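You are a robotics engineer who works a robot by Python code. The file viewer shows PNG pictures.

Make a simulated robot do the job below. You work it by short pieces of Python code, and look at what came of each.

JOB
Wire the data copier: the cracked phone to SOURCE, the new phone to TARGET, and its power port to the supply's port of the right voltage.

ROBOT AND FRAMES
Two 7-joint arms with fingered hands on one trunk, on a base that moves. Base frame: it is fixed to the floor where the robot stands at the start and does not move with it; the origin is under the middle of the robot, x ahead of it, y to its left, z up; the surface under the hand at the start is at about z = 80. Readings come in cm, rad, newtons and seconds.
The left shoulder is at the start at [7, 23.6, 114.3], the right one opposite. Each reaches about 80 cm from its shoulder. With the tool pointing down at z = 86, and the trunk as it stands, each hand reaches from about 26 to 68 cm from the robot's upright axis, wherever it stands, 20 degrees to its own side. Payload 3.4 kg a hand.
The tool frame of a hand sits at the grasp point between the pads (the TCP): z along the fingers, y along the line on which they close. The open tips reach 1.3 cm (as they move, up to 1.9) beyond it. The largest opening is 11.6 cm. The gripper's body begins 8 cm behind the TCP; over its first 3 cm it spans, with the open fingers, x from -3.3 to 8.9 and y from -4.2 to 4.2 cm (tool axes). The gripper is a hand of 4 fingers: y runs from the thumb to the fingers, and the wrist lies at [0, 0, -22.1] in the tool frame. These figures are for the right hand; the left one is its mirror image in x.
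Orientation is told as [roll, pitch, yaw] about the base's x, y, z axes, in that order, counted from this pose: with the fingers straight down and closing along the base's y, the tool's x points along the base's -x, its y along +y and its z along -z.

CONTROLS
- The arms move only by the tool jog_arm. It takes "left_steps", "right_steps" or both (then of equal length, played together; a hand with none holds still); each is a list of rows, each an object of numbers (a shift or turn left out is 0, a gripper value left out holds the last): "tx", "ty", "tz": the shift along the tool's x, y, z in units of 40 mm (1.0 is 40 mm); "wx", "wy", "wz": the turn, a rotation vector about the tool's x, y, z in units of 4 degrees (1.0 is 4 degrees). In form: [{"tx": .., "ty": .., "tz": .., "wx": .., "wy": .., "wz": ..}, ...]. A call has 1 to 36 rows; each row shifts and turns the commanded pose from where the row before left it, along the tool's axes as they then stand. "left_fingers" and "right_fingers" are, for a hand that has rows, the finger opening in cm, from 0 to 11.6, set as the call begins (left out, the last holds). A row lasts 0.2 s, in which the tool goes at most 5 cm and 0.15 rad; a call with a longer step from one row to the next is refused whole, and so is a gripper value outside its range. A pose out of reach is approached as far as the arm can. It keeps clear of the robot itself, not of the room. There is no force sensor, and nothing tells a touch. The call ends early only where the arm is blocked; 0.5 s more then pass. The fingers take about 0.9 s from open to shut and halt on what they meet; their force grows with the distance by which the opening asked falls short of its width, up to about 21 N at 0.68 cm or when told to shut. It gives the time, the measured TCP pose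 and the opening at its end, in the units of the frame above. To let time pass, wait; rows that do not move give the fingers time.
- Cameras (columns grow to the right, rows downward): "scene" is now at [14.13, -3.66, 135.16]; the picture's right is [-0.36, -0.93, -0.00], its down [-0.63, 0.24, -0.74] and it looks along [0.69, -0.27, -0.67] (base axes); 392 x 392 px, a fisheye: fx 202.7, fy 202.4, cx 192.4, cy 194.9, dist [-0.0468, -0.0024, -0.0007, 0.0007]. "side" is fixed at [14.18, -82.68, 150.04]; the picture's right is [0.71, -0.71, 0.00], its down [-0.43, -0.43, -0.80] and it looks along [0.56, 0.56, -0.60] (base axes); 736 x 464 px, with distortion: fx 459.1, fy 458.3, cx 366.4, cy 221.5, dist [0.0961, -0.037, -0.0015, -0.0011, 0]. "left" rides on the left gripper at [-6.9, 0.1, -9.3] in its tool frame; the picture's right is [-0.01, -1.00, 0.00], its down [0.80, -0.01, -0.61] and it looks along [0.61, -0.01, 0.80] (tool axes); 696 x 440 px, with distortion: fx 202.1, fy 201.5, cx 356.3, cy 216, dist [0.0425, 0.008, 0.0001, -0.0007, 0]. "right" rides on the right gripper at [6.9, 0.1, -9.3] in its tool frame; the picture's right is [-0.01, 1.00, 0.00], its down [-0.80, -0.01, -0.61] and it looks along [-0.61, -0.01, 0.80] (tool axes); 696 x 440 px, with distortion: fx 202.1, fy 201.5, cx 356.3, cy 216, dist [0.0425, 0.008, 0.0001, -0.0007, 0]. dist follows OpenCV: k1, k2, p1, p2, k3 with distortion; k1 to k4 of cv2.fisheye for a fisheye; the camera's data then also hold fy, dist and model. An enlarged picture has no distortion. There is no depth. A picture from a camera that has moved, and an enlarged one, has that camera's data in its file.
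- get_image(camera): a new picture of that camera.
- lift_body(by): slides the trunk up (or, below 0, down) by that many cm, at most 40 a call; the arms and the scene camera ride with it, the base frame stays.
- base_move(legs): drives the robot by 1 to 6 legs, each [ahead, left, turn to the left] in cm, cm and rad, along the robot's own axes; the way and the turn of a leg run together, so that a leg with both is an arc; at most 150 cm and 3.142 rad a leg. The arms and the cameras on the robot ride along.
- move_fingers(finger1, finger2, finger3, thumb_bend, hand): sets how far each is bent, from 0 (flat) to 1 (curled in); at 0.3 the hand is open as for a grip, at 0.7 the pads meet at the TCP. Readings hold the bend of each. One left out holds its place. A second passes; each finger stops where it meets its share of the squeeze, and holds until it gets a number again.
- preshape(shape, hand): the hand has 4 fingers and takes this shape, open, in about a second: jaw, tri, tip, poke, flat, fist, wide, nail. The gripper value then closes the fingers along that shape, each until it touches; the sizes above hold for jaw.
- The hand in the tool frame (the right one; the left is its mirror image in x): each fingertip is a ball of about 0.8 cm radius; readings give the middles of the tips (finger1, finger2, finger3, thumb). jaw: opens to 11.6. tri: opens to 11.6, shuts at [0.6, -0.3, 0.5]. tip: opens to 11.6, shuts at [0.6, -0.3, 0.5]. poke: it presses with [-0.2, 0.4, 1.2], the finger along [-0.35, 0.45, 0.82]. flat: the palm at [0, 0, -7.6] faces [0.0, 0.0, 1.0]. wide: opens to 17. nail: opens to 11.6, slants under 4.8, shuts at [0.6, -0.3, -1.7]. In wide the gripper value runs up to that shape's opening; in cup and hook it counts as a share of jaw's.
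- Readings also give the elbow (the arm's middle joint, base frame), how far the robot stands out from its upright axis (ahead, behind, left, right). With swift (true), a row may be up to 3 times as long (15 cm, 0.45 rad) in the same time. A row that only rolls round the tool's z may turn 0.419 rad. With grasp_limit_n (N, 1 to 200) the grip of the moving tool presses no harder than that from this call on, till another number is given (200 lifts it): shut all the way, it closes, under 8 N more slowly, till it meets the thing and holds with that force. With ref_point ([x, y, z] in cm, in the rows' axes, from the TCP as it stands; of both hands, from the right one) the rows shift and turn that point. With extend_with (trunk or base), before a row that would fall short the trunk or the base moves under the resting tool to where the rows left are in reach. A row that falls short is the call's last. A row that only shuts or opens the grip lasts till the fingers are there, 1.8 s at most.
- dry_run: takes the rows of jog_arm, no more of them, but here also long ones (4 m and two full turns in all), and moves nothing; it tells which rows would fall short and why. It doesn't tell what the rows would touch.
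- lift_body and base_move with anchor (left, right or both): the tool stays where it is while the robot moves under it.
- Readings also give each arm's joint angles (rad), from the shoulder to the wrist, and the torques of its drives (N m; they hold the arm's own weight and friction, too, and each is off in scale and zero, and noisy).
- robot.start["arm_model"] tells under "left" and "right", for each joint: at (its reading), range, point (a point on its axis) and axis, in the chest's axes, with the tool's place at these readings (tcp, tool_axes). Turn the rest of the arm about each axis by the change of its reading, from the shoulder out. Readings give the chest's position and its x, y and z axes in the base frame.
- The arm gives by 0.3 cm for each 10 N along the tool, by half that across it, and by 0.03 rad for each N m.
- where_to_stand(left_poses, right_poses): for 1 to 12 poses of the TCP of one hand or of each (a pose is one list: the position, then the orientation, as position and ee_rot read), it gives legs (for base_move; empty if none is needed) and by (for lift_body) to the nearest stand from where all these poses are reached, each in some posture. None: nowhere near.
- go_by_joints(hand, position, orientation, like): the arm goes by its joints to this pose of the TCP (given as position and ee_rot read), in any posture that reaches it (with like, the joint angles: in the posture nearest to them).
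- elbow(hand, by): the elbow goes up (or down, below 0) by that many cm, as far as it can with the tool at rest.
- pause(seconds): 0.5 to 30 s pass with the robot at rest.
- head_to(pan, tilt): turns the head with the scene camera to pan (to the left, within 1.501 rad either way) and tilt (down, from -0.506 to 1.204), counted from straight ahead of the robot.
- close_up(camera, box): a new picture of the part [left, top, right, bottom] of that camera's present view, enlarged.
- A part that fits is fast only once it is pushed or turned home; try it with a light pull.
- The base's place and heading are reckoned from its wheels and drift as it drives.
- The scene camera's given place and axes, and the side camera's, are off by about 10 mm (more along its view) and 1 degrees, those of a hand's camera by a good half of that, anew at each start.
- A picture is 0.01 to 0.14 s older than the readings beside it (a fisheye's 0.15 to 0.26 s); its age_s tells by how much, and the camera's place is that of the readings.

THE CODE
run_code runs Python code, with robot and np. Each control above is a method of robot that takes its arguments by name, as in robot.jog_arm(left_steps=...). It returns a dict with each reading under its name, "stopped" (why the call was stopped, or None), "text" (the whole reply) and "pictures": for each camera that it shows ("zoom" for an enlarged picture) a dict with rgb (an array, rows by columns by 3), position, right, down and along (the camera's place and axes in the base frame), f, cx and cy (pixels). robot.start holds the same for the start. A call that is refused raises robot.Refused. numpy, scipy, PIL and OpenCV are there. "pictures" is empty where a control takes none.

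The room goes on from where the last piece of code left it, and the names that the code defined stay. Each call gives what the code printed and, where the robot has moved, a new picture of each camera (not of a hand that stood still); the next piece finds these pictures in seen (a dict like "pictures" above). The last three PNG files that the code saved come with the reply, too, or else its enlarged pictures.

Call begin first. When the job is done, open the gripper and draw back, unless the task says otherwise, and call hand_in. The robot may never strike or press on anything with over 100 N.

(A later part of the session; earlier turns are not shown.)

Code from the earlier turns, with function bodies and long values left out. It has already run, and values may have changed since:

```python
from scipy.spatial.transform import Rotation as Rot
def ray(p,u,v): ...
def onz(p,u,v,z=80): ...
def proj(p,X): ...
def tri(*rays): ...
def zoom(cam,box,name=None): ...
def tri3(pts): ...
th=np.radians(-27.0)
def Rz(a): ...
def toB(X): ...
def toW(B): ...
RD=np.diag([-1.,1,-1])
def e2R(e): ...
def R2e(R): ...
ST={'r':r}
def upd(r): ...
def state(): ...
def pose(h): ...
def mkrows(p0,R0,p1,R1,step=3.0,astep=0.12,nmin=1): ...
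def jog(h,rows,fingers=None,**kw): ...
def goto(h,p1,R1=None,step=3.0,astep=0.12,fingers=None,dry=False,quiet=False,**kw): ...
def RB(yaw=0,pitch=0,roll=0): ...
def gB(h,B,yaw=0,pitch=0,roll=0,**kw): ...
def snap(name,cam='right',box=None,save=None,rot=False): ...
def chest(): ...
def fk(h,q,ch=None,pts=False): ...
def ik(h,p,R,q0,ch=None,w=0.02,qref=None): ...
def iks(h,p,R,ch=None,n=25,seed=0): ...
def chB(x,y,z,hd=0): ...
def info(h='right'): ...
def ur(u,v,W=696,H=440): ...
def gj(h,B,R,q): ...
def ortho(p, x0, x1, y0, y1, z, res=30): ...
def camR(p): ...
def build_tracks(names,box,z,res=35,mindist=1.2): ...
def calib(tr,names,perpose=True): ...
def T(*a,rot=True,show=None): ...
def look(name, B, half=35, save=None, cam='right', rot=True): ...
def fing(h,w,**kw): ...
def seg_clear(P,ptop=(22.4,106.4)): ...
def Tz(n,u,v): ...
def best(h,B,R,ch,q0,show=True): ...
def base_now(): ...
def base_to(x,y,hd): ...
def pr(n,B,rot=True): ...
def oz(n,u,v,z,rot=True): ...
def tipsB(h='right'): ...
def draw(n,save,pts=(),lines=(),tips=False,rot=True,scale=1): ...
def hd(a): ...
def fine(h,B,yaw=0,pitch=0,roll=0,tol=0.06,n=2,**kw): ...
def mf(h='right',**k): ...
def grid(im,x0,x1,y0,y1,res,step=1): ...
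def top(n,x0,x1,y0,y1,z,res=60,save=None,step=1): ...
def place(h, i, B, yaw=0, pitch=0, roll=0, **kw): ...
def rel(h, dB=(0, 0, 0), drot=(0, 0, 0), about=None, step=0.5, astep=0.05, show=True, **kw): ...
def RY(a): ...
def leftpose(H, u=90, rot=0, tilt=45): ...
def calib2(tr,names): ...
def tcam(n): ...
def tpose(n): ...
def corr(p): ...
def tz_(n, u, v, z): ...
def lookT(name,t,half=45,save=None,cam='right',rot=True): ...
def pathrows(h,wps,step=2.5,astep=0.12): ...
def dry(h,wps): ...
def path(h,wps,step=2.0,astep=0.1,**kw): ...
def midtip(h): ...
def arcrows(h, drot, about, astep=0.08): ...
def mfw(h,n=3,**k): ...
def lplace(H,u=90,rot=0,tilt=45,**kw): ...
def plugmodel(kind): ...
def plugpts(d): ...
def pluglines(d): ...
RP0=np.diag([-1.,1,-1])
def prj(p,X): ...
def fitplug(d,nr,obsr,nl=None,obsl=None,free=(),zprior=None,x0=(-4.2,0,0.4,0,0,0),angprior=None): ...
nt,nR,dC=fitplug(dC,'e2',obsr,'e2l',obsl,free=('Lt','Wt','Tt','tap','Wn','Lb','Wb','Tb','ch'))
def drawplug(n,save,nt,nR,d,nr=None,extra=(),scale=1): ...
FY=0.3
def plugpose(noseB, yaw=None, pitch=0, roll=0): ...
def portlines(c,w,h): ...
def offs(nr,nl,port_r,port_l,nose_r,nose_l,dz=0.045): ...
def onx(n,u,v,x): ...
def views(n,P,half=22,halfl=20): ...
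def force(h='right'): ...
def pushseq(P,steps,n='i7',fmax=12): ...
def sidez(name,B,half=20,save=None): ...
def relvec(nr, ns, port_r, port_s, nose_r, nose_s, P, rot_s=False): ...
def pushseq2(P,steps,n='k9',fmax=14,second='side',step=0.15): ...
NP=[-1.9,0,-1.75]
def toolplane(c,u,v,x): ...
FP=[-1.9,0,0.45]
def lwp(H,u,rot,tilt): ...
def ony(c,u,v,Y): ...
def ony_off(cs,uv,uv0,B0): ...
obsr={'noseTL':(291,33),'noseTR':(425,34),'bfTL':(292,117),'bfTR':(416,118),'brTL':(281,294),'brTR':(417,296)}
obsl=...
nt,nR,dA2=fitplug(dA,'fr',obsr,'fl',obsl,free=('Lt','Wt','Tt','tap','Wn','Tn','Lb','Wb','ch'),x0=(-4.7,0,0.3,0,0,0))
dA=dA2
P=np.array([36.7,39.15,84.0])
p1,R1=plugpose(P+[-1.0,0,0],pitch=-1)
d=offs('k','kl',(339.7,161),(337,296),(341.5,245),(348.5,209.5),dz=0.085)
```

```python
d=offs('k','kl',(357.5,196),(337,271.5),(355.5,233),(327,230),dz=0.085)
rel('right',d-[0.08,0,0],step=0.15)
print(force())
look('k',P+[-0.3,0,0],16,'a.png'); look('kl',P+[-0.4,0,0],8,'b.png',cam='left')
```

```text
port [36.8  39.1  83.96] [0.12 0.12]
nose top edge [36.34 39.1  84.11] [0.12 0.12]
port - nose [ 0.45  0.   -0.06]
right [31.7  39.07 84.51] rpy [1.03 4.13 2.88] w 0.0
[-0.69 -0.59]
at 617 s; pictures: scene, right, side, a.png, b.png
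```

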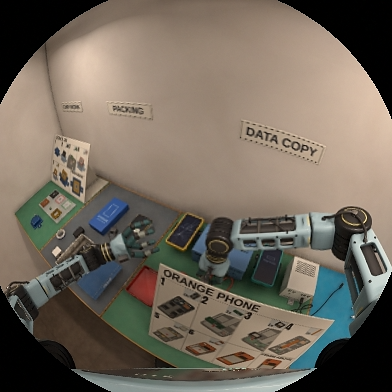

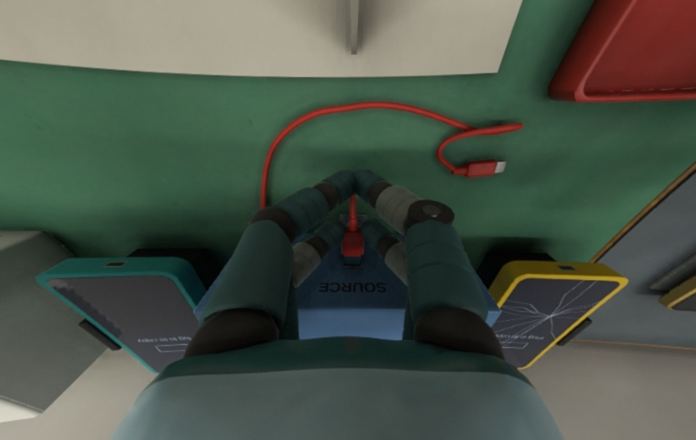

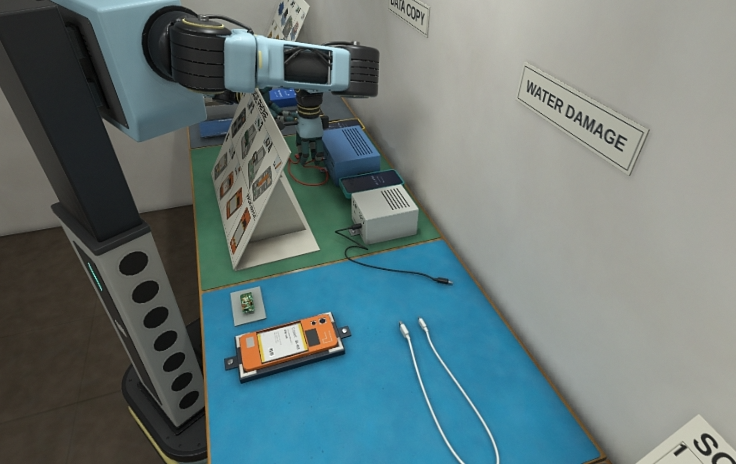

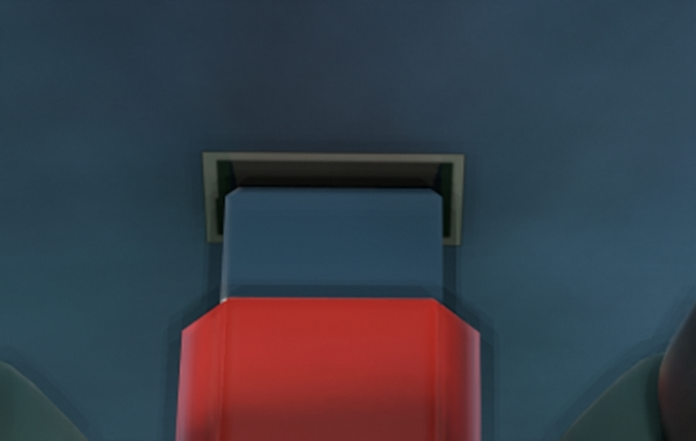

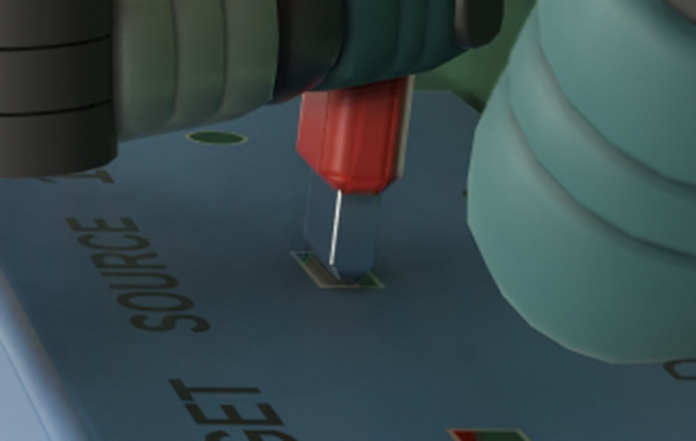

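```python
pushseq2(P,[[0.35,0,-0.03],[0.35,0,0],[0.35,0,0],[0.35,0,0]],fmax=13,second='left')
```

```text
[ 0.35  0.   -0.03] tcp [32.19 38.99 84.24] F [ 2.46 -0.71] [[-1.88, 1.28, 0.43], [-1.97, -1.21, 0.56]]
[0.35 0.   0.  ] tcp [32.38 39.05 84.38] F [ 6.6  -0.79] [[-1.88, 1.28, 0.43], [-1.97, -1.21, 0.56]]
[0.35 0.   0.  ] tcp [32.51 39.06 84.38] F [10.38 -0.74] [[-1.88, 1.28, 0.43], [-1.97, -1.21, 0.56]]
[0.35 0.   0.  ] tcp [32.94 38.93 84.39] F [ 9.09 -1.11] [[-1.88, 1.28, 0.43], [-1.97, -1.21, 0.56]]
at 620 s; pictures: scene, right, side, a.png
```

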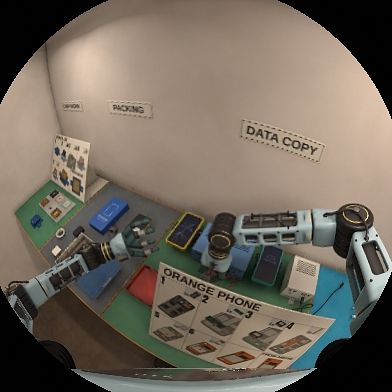

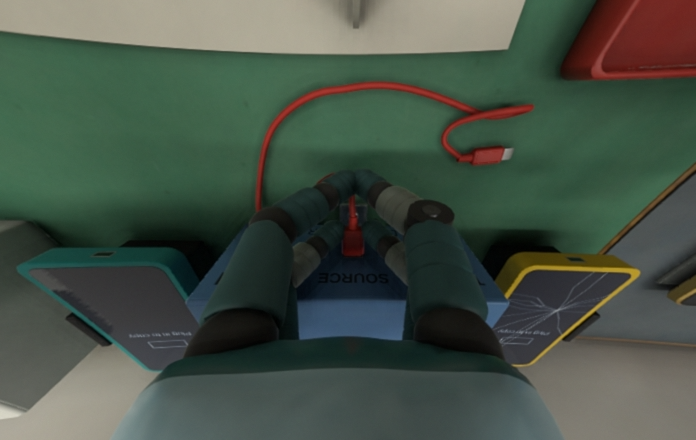

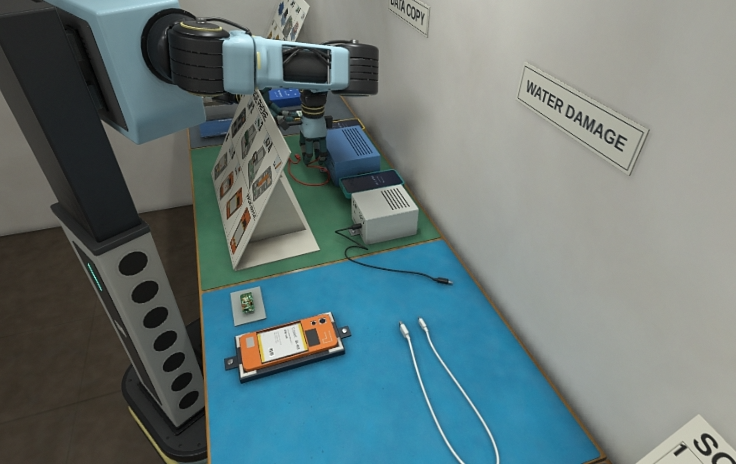

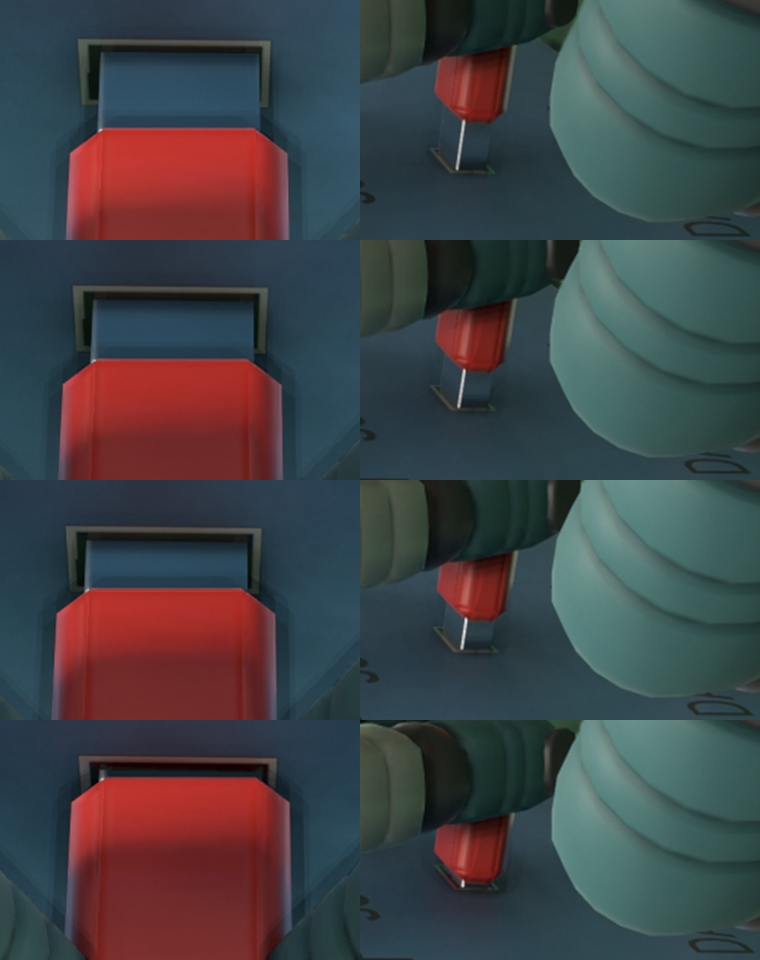

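```python
pushseq2(P,[[0.3,0.03,0],[0.2,0,0],[-0.7,0,0],[-0.3,0,0]],fmax=18,second='left')
```

```text
[0.3  0.03 0.  ] tcp [32.89 39.1  84.5 ] F [13.58 -1.13] [[-1.88, 1.28, 0.43], [-1.97, -1.21, 0.56]]
[0.2 0.  0. ] tcp [32.99 38.98 84.45] F [15.99 -1.12] [[-1.88, 1.28, 0.43], [-1.97, -1.21, 0.56]]
[-0.7  0.   0. ] tcp [33.   39.01 84.51] F [ 3.92 -0.75] [[-1.88, 1.28, 0.43], [-1.97, -1.21, 0.56]]
[-0.3  0.   0. ] tcp [32.95 38.99 84.49] F [ 0.05 -1.88] [[-1.88, 1.28, 0.43], [-1.97, -1.21, 0.56]]
at 624 s; pictures: scene, side, a.png
```

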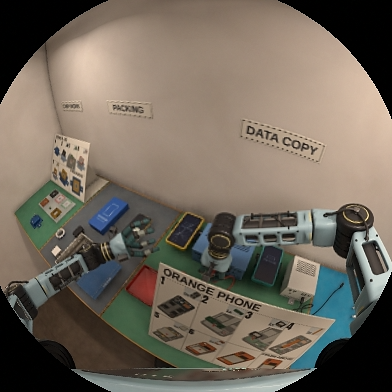

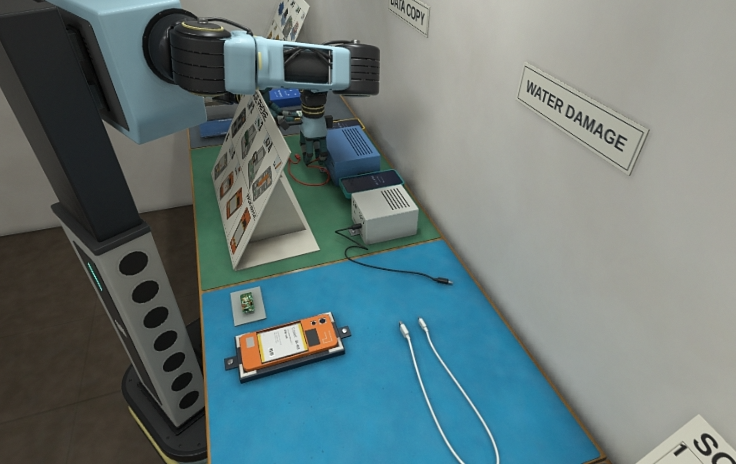

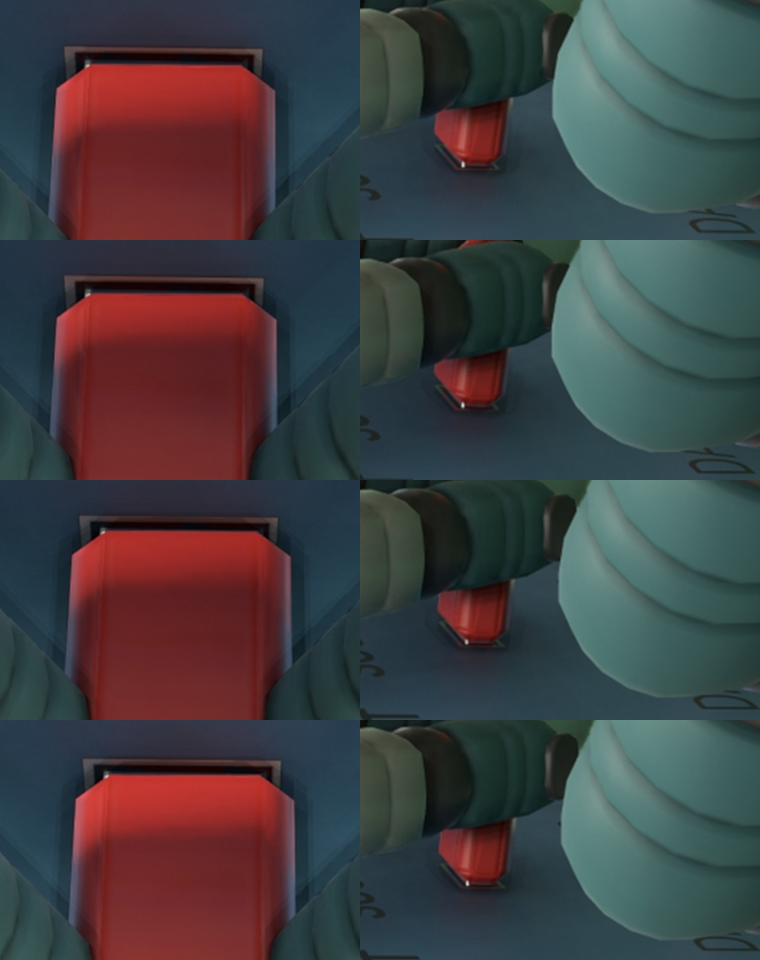

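```python
pushseq2(P,[[-0.22,0.05,0],[0.95,0,0],[-0.7,0,0]],fmax=18,second='left')
fing('right',3.0)
rel('right',[-0.6,0,0.6],step=0.3)
rel('right',[0,0,4.5],step=1.0)
look('k',P+[-2,0,0],36,'b.png'); look('kl',P+[-1,0,0],10,'c.png',cam='left')
```

```text
[-0.22  0.05  0.  ] tcp [32.81 39.16 84.53] F [-5.96 -1.23] [[-1.88, 1.28, 0.43], [-1.97, -1.21, 0.56]]
[0.95 0.   0.  ] tcp [33.04 39.06 84.44] F [10.16 -1.57] [[-1.88, 1.28, 0.43], [-1.97, -1.21, 0.56]]
[-0.7  0.   0. ] tcp [32.97 39.04 84.43] F [-0.63 -2.36] [[-1.88, 1.28, 0.43], [-1.97, -1.21, 0.56]]
tip w 3.13 bend [0.6, 0.59, 0.6, 0.59] tips [[1.94, 2.36, 0.53], [-1.92, 2.34, 0.48], [-1.84, -2.32, 0.39], [1.83, -2.42, 0.37]]
right [32.24 39.09 85.19] rpy [1.2  3.95 2.99] w 3.09
right [32.2  38.95 89.61] rpy [1.2  3.95 2.99] w 3.09
at 631 s; pictures: scene, right, side, a.png, b.png, c.png
```

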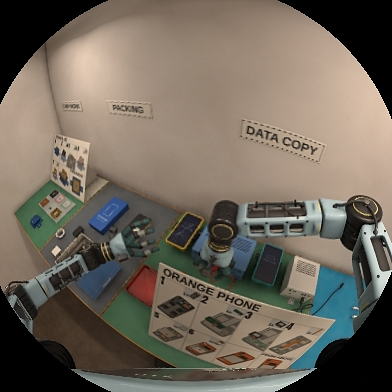

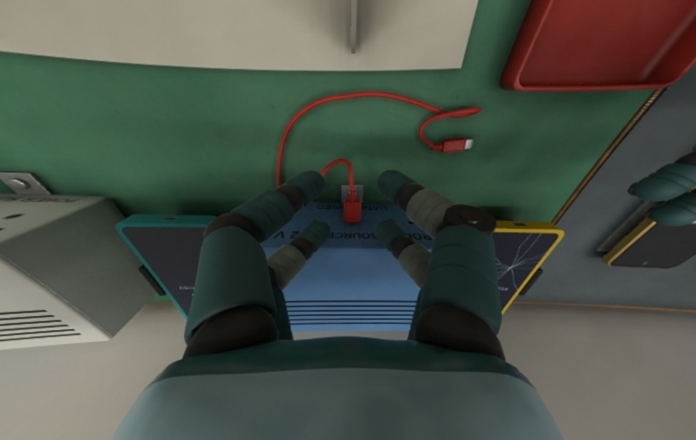

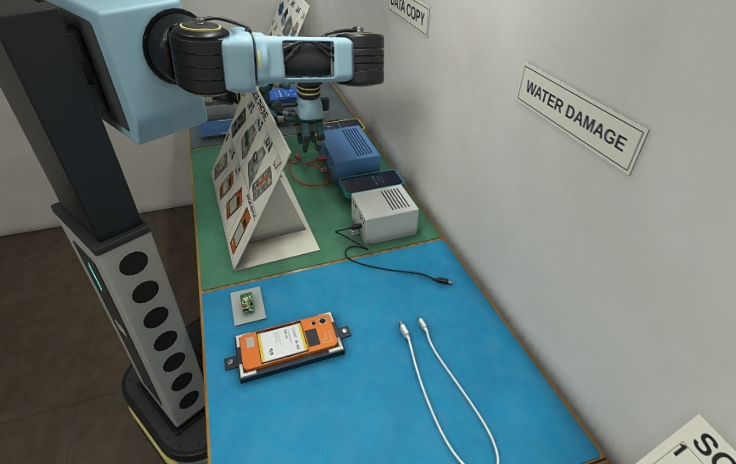

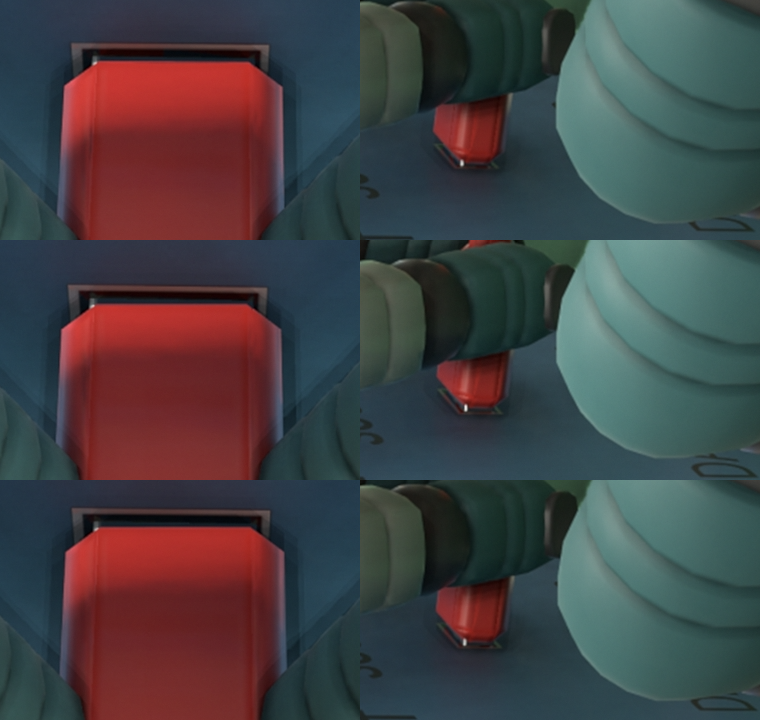

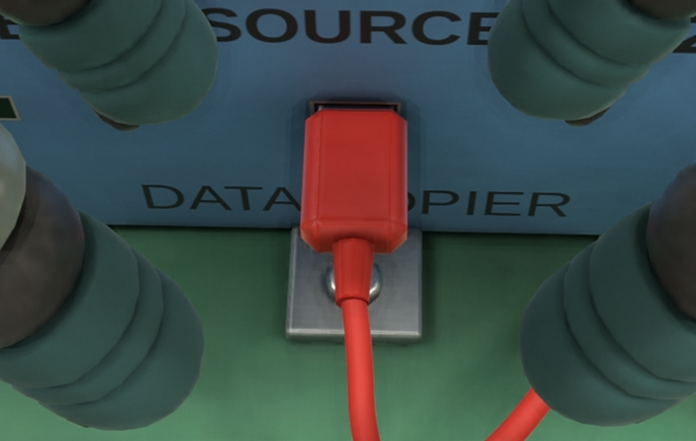

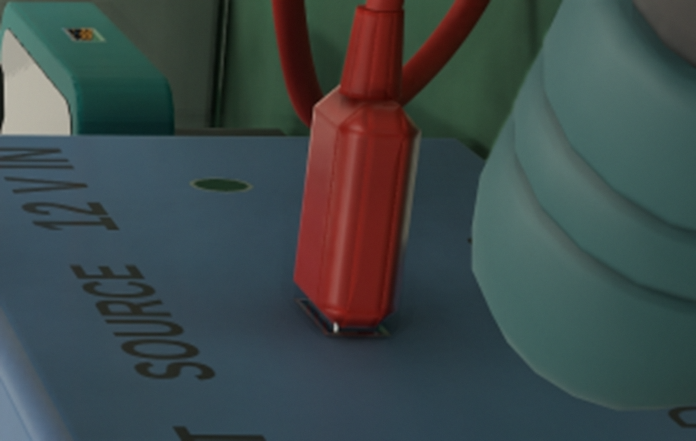

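```python
fing('right',1.6)
place('right',FP,[33.45,39.17,86],0.3,2,n=0,step=0.8)
place('right',FP,[33.5,39.17,83.98],0.3,2,n=1,step=0.4)
lookT('x',[-2.5,0,0.5],30,'b.png')
fing('right',0,grasp_limit_n=200)
print(force())
pushseq2(P,[[0.5,0,0],[0.45,0,0],[0.35,0,0]],fmax=17,second='left')
```

```text
tip w 1.6 bend [0.65, 0.65, 0.65, 0.64] tips [[1.89, 1.46, 0.37], [-1.9, 1.52, 0.38], [-1.9, -1.54, 0.36], [1.89, -1.6, 0.53]]
right at [31.54 39.26 86.4 ] err [-0.02  0.1  -0.12] ang [0.06 0.18 0.28] None
right at [31.59 39.12 84.41] err [-0.02 -0.04 -0.09] ang [ 0.11  0.12 -0.06] None
tip w 0.01 bend [0.7, 0.68, 0.69, 0.7] tips [[1.85, 0.72, 0.69], [-1.86, 0.98, 0.47], [-1.92, -0.91, 0.46], [1.92, -0.48, 0.59]]
[-0.26 -0.3 ]
[0.5 0.  0. ] tcp [31.66 39.1  84.49] F [ 6.84 -0.76] [[-1.89, 0.83, 0.47], [-1.87, -0.82, 0.55]]
[0.45 0.   0.  ] tcp [31.79 39.15 84.58] F [12.6  -0.11] [[-1.89, 0.83, 0.47], [-1.87, -0.82, 0.55]]
[0.35 0.   0.  ] tcp [31.84 39.27 84.67] F [20.43  0.37] [[-1.89, 0.83, 0.47], [-1.87, -0.82, 0.55]]
at 646 s; pictures: scene, right, side, b.png, a.png
```

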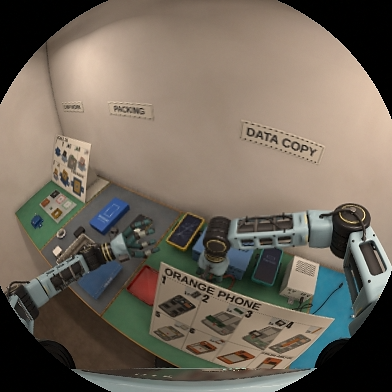

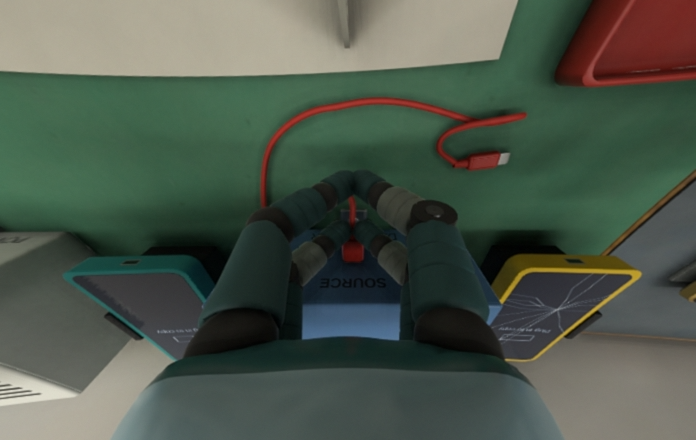

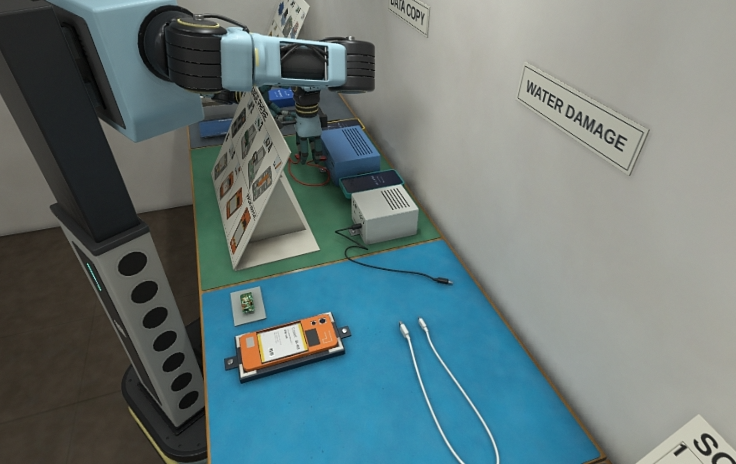

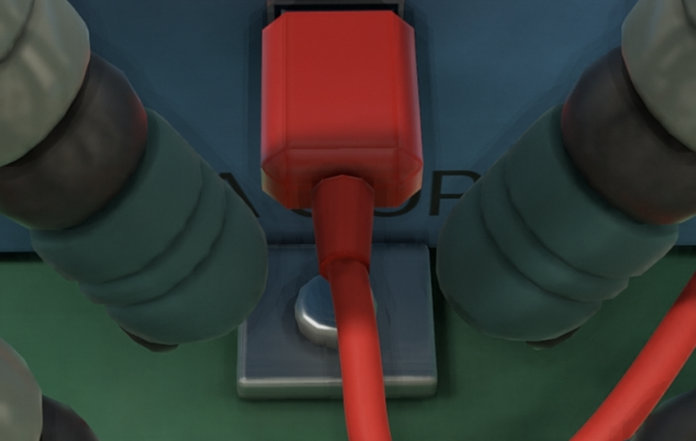

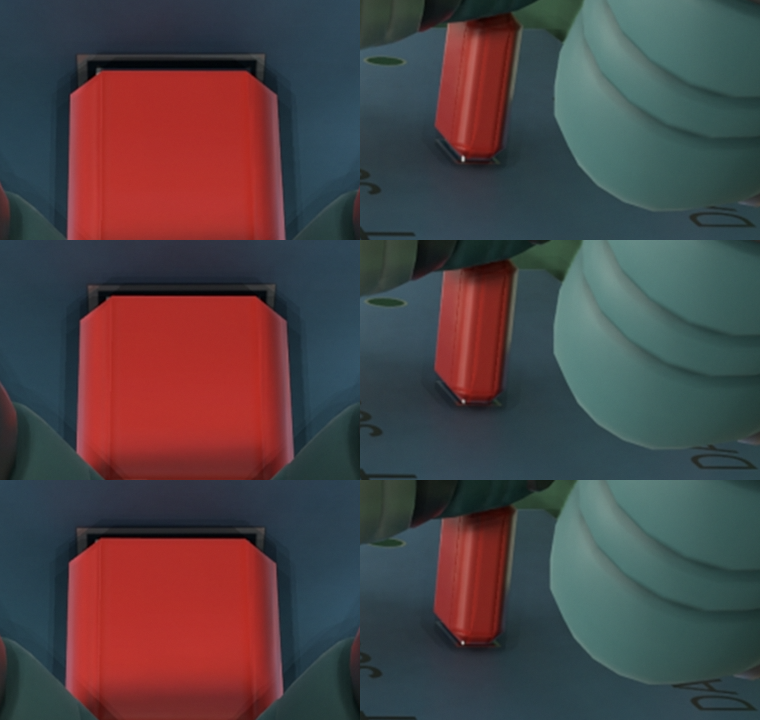

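```python
rel('right',[-1.1,0,0],step=0.3);print(force())
fing('right',3.0)
rel('right',[-0.2,0,5.5],step=1.0)
look('kl',P+[-1,0,0],10,'c.png',cam='left')
path('right',[([32.5,41,90.5],RB(35,0)),([31,43,90],RB(80,0))],step=1.5)
look('c1',[29.3,48,80.4],45,'a.png')
top('c1',25,33,43,53,80.5,res=80,save='b.png')
```

```text
right [31.85 39.15 84.72] rpy [-0.11  1.72  0.3 ] w 0.01
[ 2.84 -0.59]
tip w 3.09 bend [0.6, 0.59, 0.59, 0.59] tips [[1.91, 2.21, 0.57], [-1.87, 2.38, 0.36], [-1.88, -2.38, 0.34], [1.81, -2.33, 0.38]]
right [31.66 39.16 90.14] rpy [-0.17  1.55  0.13] w 3.09
right [31.02 43.09 89.95] rpy [ 0.11  0.06 79.88] | []
q [1.497, 0.302, -1.857, 1.649, 1.473, -1.269, -1.094] elbow [ 36.57  14.57 121.34] chest [ -6.69  24.07 124.21] clear [11.6 16.5]
at 655 s; pictures: scene, right, side, c.png, a.png, b.png
```

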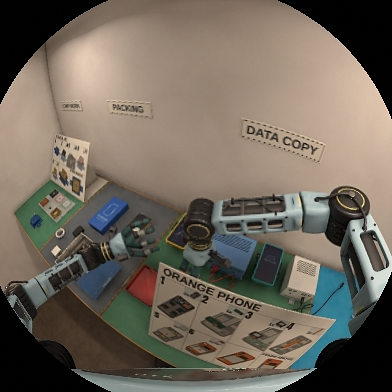

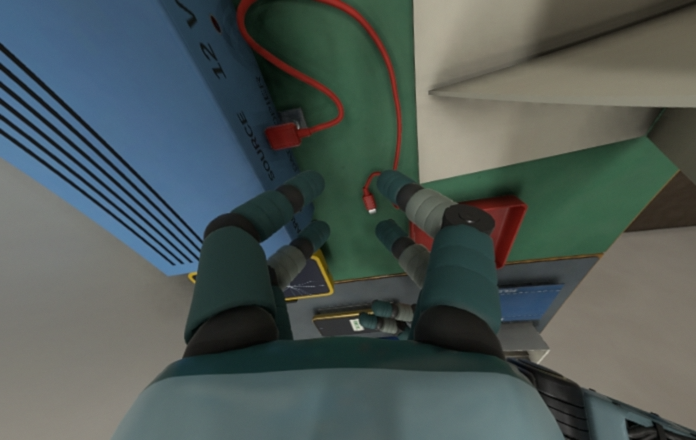

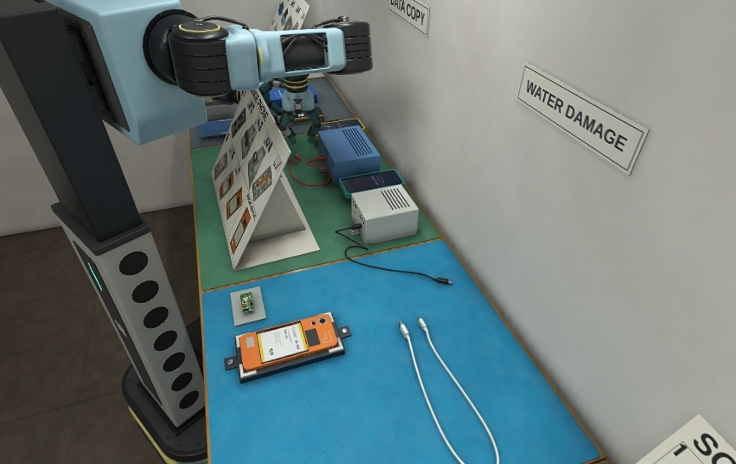

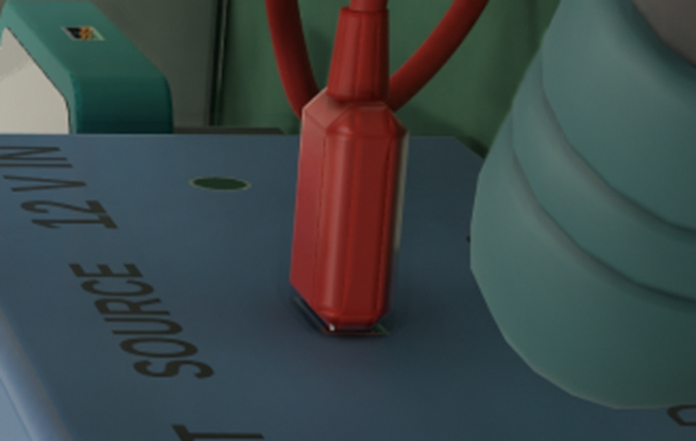

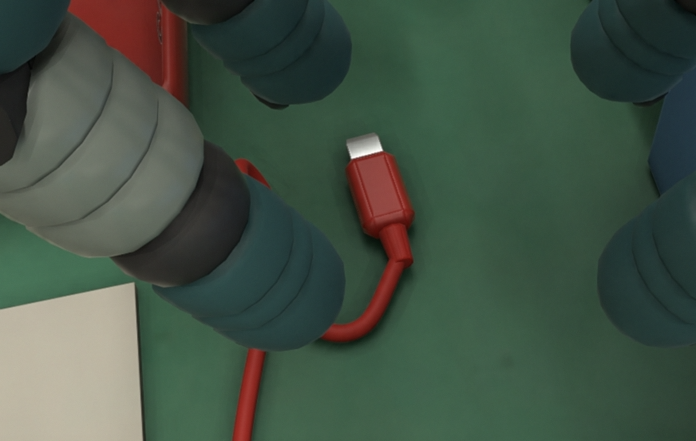

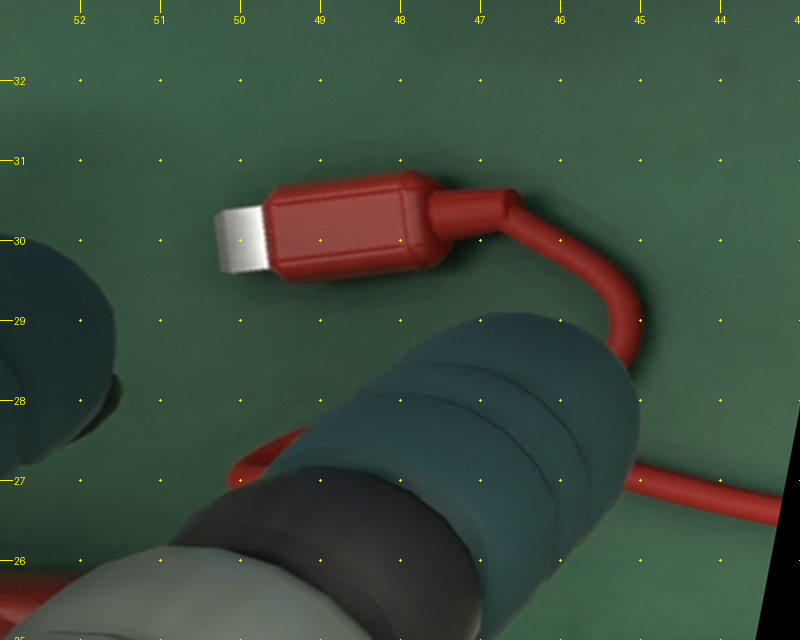

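```python
fing('right',1.5)
G=np.array([30.38,46.95,0])
place('right',FP,G+[0,0,87],95,2.5,n=0,step=1.2)
place('right',FP,G+[0,0,82.2],95,2.5,n=1,step=1.0)
print(tipsB('right'));info()
look('c2',[30.2,48,80.5],36,'a.png')
top('c2',26,33,44,52,80.4,res=90,save='b.png')
look('c2l',[30.2,48,81],14,'c.png',cam='left')
```

```text
tip w 1.41 bend [0.7, 0.69, 0.7, 0.66] tips [[1.86, 0.84, 0.22], [-1.92, 1.12, 0.19], [-1.93, -0.93, 0.14], [1.87, -1.24, 0.24]]
right at [30.63 45.09 87.43] err [ 0.08  0.01 -0.1 ] ang [-0.22  0.32  0.28] None
right at [30.5  45.1  82.57] err [-0.05  0.02 -0.16] ang [-0.12 -0.24 -0.32] None
[[29.23 43.07 82.11]
 [28.91 46.87 82.  ]
 [31.85 47.12 82.06]
 [32.13 43.28 82.3 ]]
q [1.351, 0.126, -1.932, 1.375, 1.419, -1.197, -1.403] elbow [ 34.24  18.29 117.73] chest [ -6.73  23.94 124.53] clear [ 9.6 14.2]
at 660 s; pictures: scene, right, side, a.png, b.png, c.png
```

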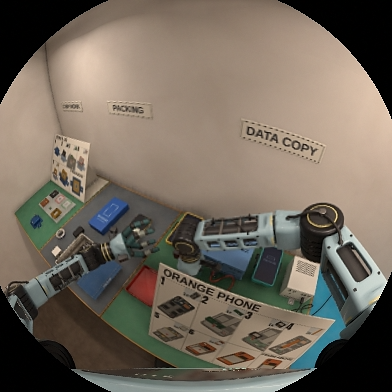

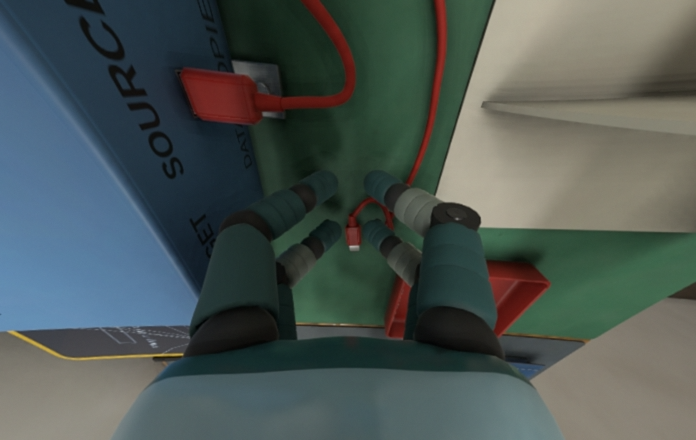

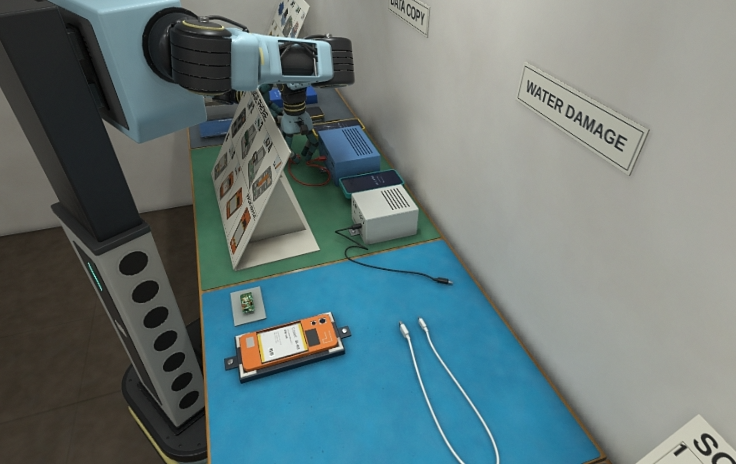

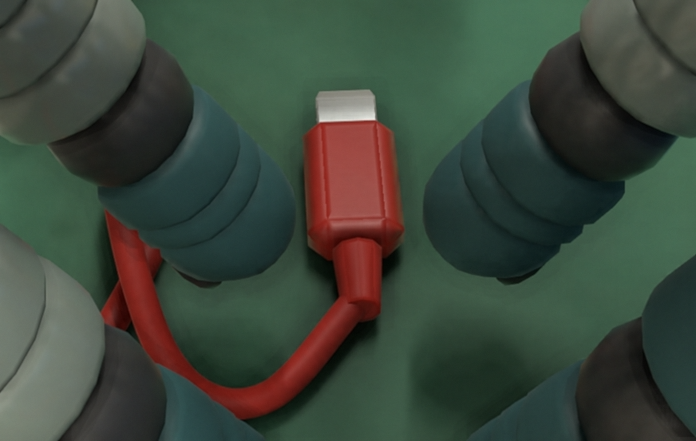

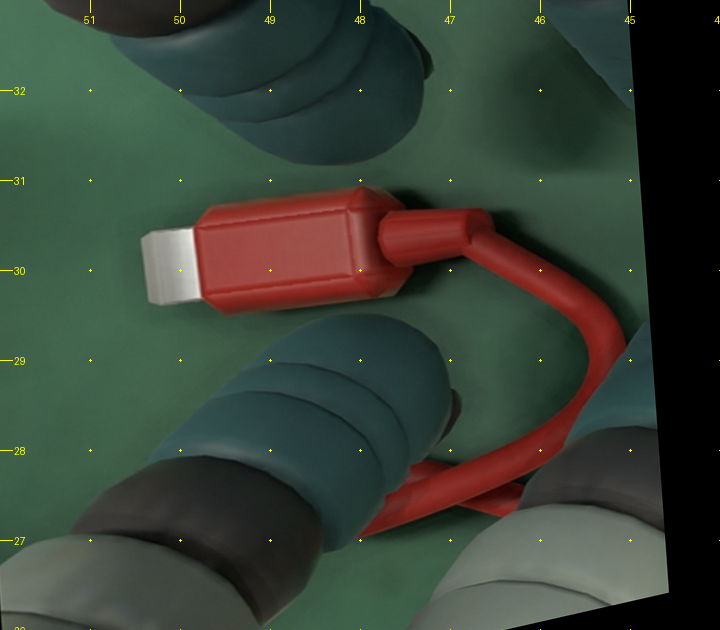

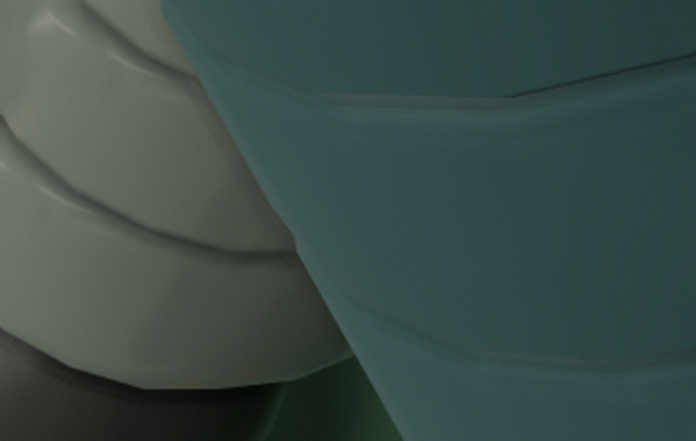

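```python
for nm,a,b in (('noseTL',(347,139),(317,92)),('noseTR',(378,133),(372,90)),('brTL',(374,212),(325,222)),('brTR',(402,207),(383,219)),('relief',(403,258),(360,298)),('bend',(345,333),(245,402))):
    T(('c1',*a),('c2',*b),show=nm)
obsr={'noseTL':(317,92),'noseTR':(372,90),'bfTL':(324,130),'bfTR':(372,128),'brTL':(327,221),'brTR':(381,218)}
a_,b_,_=fitplug(dC,'c2',obsr,x0=(-5.2,0,2,0,0,0))
tp,tR=tpose('c2');print(toB(tp+tR@a_))
```

```text
noseTL [29.63 50.26 80.47] [0. 0.]
noseTR [30.39 50.14 80.68] [0.01 0.01]
brTL [29.94 48.12 80.31] [0.05 0.05]
brTR [30.65 48.13 80.38] [0.01 0.01]
relief [30.43 46.53 80.84] [0.01 0.01]
bend [28.96 45.9  79.14] [0.1 0.1]
nose in tool [-6.41  0.05  2.99] +- [0.18 0.01 0.17] rpy [-0.7  -7.56  2.12] +- [1.31 1.   0.32] off [0. 0. 0.] {} rms 1.74
[29.95 51.34 79.34]
at 660 s; pictures: none, as the robot has not moved
```

```python
place('right',FP,[30.42,47.05,80.95],95,2.5,n=0,step=0.35)
print(tipsB('right'),force(),ST['r']['right_joint torques'])
lookT('x',[-2.5,0,0.8],30,'a.png')
fing('right',0,grasp_limit_n=8)
print(tipsB('right'))
lookT('x',[-2.5,0,0.8],30,'b.png')
rel('right',[0,0.2,1.6],step=0.3)
print(ST['r']['right_fingertips'])
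lookT('x',[-2.5,0,0.8],30,'c.png')
```

```text
right at [30.63 44.96 81.46] err [ 0.05 -0.22 -0.02] ang [-0.12 -0.18  0.19] None
[[29.38 42.91 81.  ]
 [29.03 46.71 80.89]
 [31.96 46.98 80.95]
 [32.28 43.15 81.18]] [ 0.23 -0.31] [9.68, -1.74, 6.94, -0.27, -0.03, -0.08, -0.07]
tip w 0.02 bend [0.7, 0.71, 0.69, 0.7] tips [[1.89, 0.6, 0.67], [-1.95, 0.52, 0.56], [-1.85, -0.91, 0.57], [1.91, -0.6, 0.56]]
[[30.21 42.97 80.93]
 [29.94 46.8  80.86]
 [31.37 46.83 80.86]
 [31.4  43.06 81.04]]
right [30.55 45.2  83.21] rpy [-0.17  2.64 95.24] w 0.02
[[1.86, 0.71, 0.65], [-1.96, 0.24, 0.51], [-1.88, -0.72, 0.57], [1.91, -0.6, 0.56]]
at 666 s; pictures: scene, right, side, a.png, b.png, c.png
```

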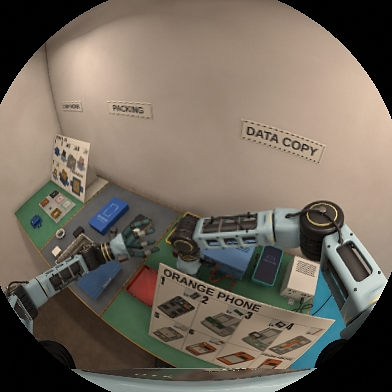

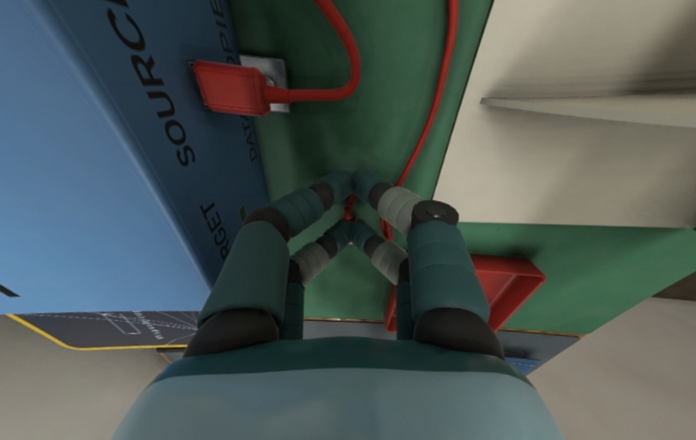

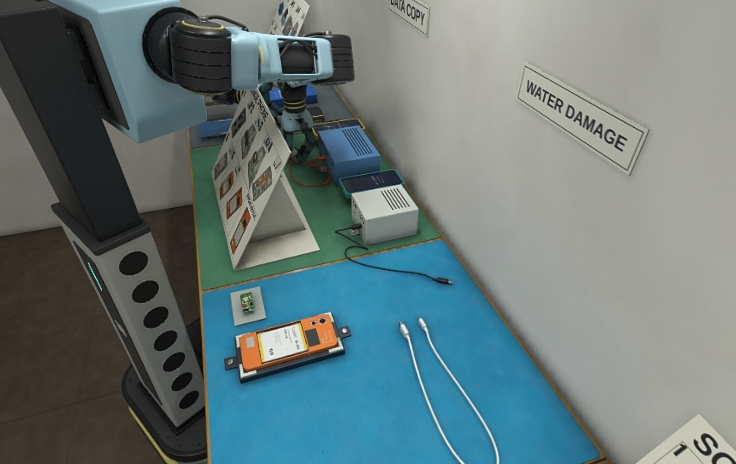

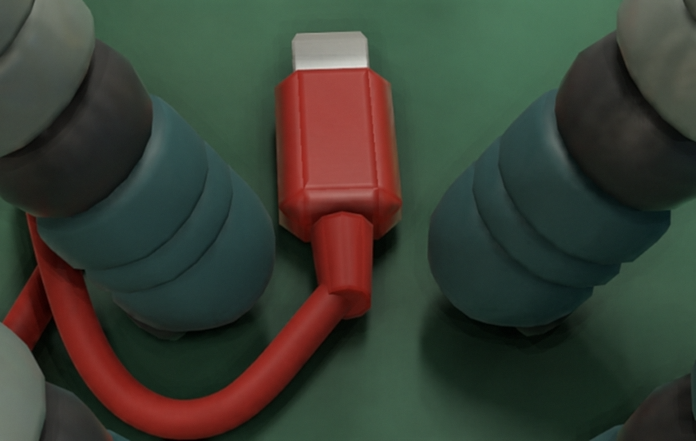

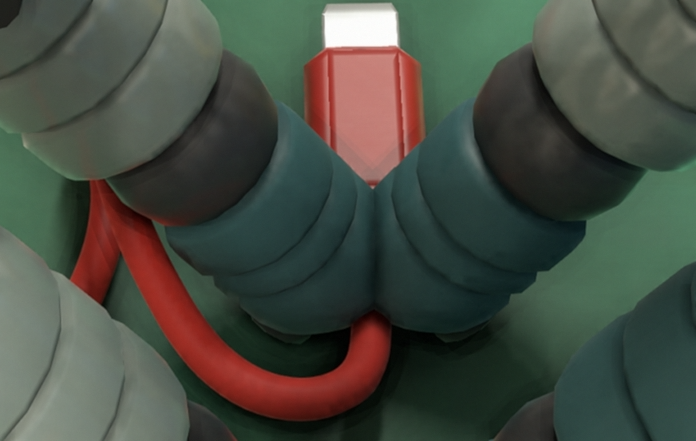

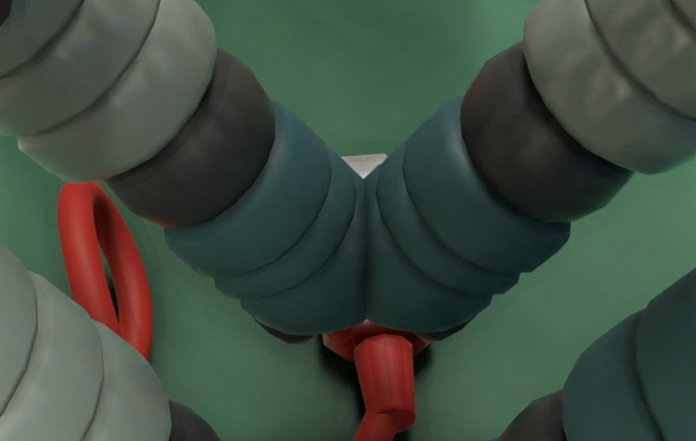

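```python
fing('right',2.2)
look('c2',[30.2,48.5,80.5],40,'a.png')
top('c2',26,33,44,52,80.5,res=90,save='b.png')
def fwp(B,yaw,pitch=0,t=FP):
    R=RB(yaw,pitch); return (toB(toW(B)-R@np.array(t)),R)
dry('right',[fwp([30.3,48.8,81],95,15),fwp([30.3,51,81],50,15),fwp([31.8,51.5,81],15,15),fwp([31.8,51.5,81],15,0,NP)])
q=np.array(ST['r']['right_joint angles'])
for w in [fwp([30.3,48.8,81],95,15),fwp([30.3,51,81],50,15),fwp([31.8,51.5,81],15,15),fwp([31.8,51.5,81],15,0,NP)]:
    q,e=ik('right',toW(w[0]),w[1],q);print(q,round(e,2),seg_clear(fk('right',q,pts=True)[2]))
```

```text
tip w 2.22 bend [0.63, 0.63, 0.63, 0.63] tips [[1.91, 1.9, 0.29], [-1.83, 1.86, 0.42], [-1.87, -1.96, 0.34], [1.83, -1.94, 0.52]]
every row is in reach
[ 1.28 -0.17 -1.94  0.9   1.52 -1.41 -1.59] 0.0 [ 9.  11.7]
[ 1.21 -0.26 -1.84  0.63  1.64 -1.41 -1.03] 0.0 [8.9 9.9]
[ 1.2  -0.19 -1.78  0.64  1.7  -1.32 -0.51] 0.0 [10.1 10.2]
[ 1.23 -0.11 -1.92  0.97  1.45 -1.13 -0.17] 0.0 [ 9. 11.]
at 667 s; pictures: scene, right, side, a.png, b.png
```

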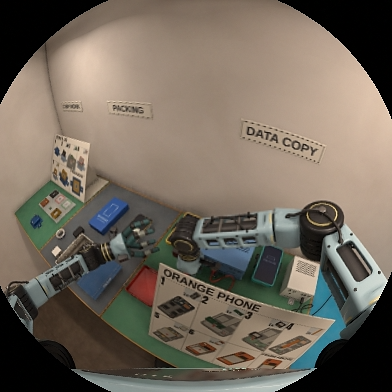

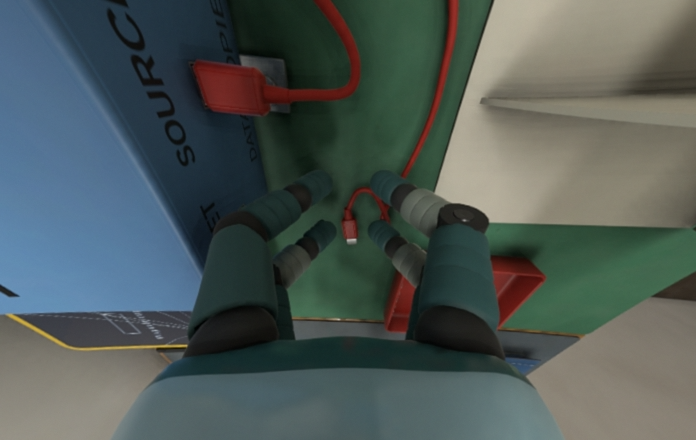

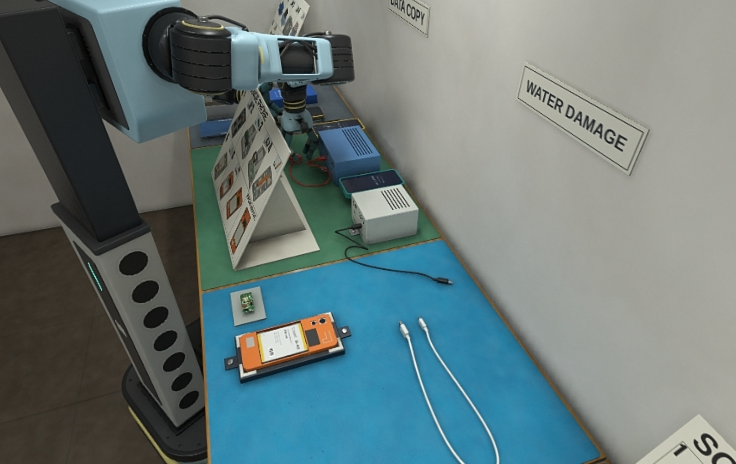

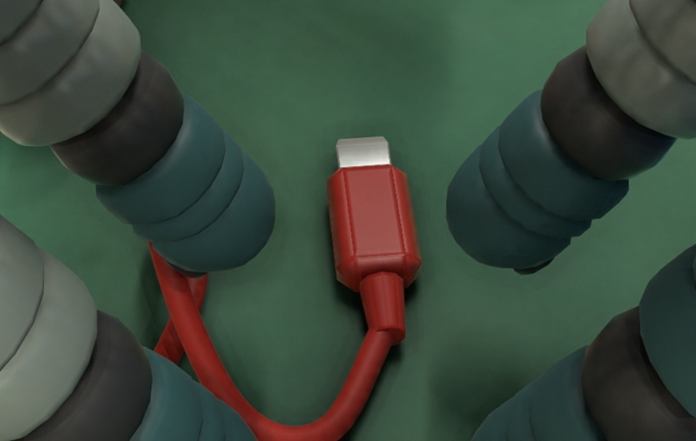

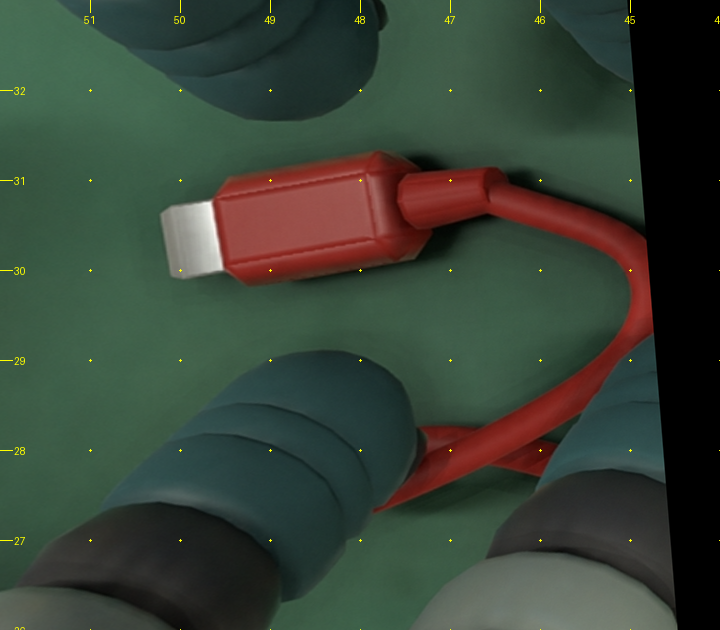

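```python
fing('right',1.0)
place('right',FP,[30.6,45.62,82.6],76,2.5,n=0,step=0.6)
place('right',FP,[30.6,45.62,81.5],76,2.5,n=1,step=0.4)
lookT('x',[-2.5,0,0.8],36,'a.png')
top('x',26,33,42,51,80.4,res=80,save='b.png')
print(tipsB('right'))
```

```text
tip w 0.86 bend [0.67, 0.66, 0.66, 0.67] tips [[1.86, 1.27, 0.57], [-1.89, 1.36, 0.39], [-1.88, -1.36, 0.44], [1.83, -1.31, 0.47]]
right at [30.13 43.85 83.06] err [-0.02  0.05 -0.07] ang [ 0.08 -0.08 -0.18] None
right at [30.11 43.79 82.  ] err [-0.04 -0.   -0.03] ang [ 0.47  0.06 -0.02] None
[[28.42 42.28 81.5 ]
 [29.24 45.94 81.55]
 [31.88 45.27 81.49]
 [30.93 41.69 81.59]]
at 671 s; pictures: scene, right, side, a.png, b.png
```

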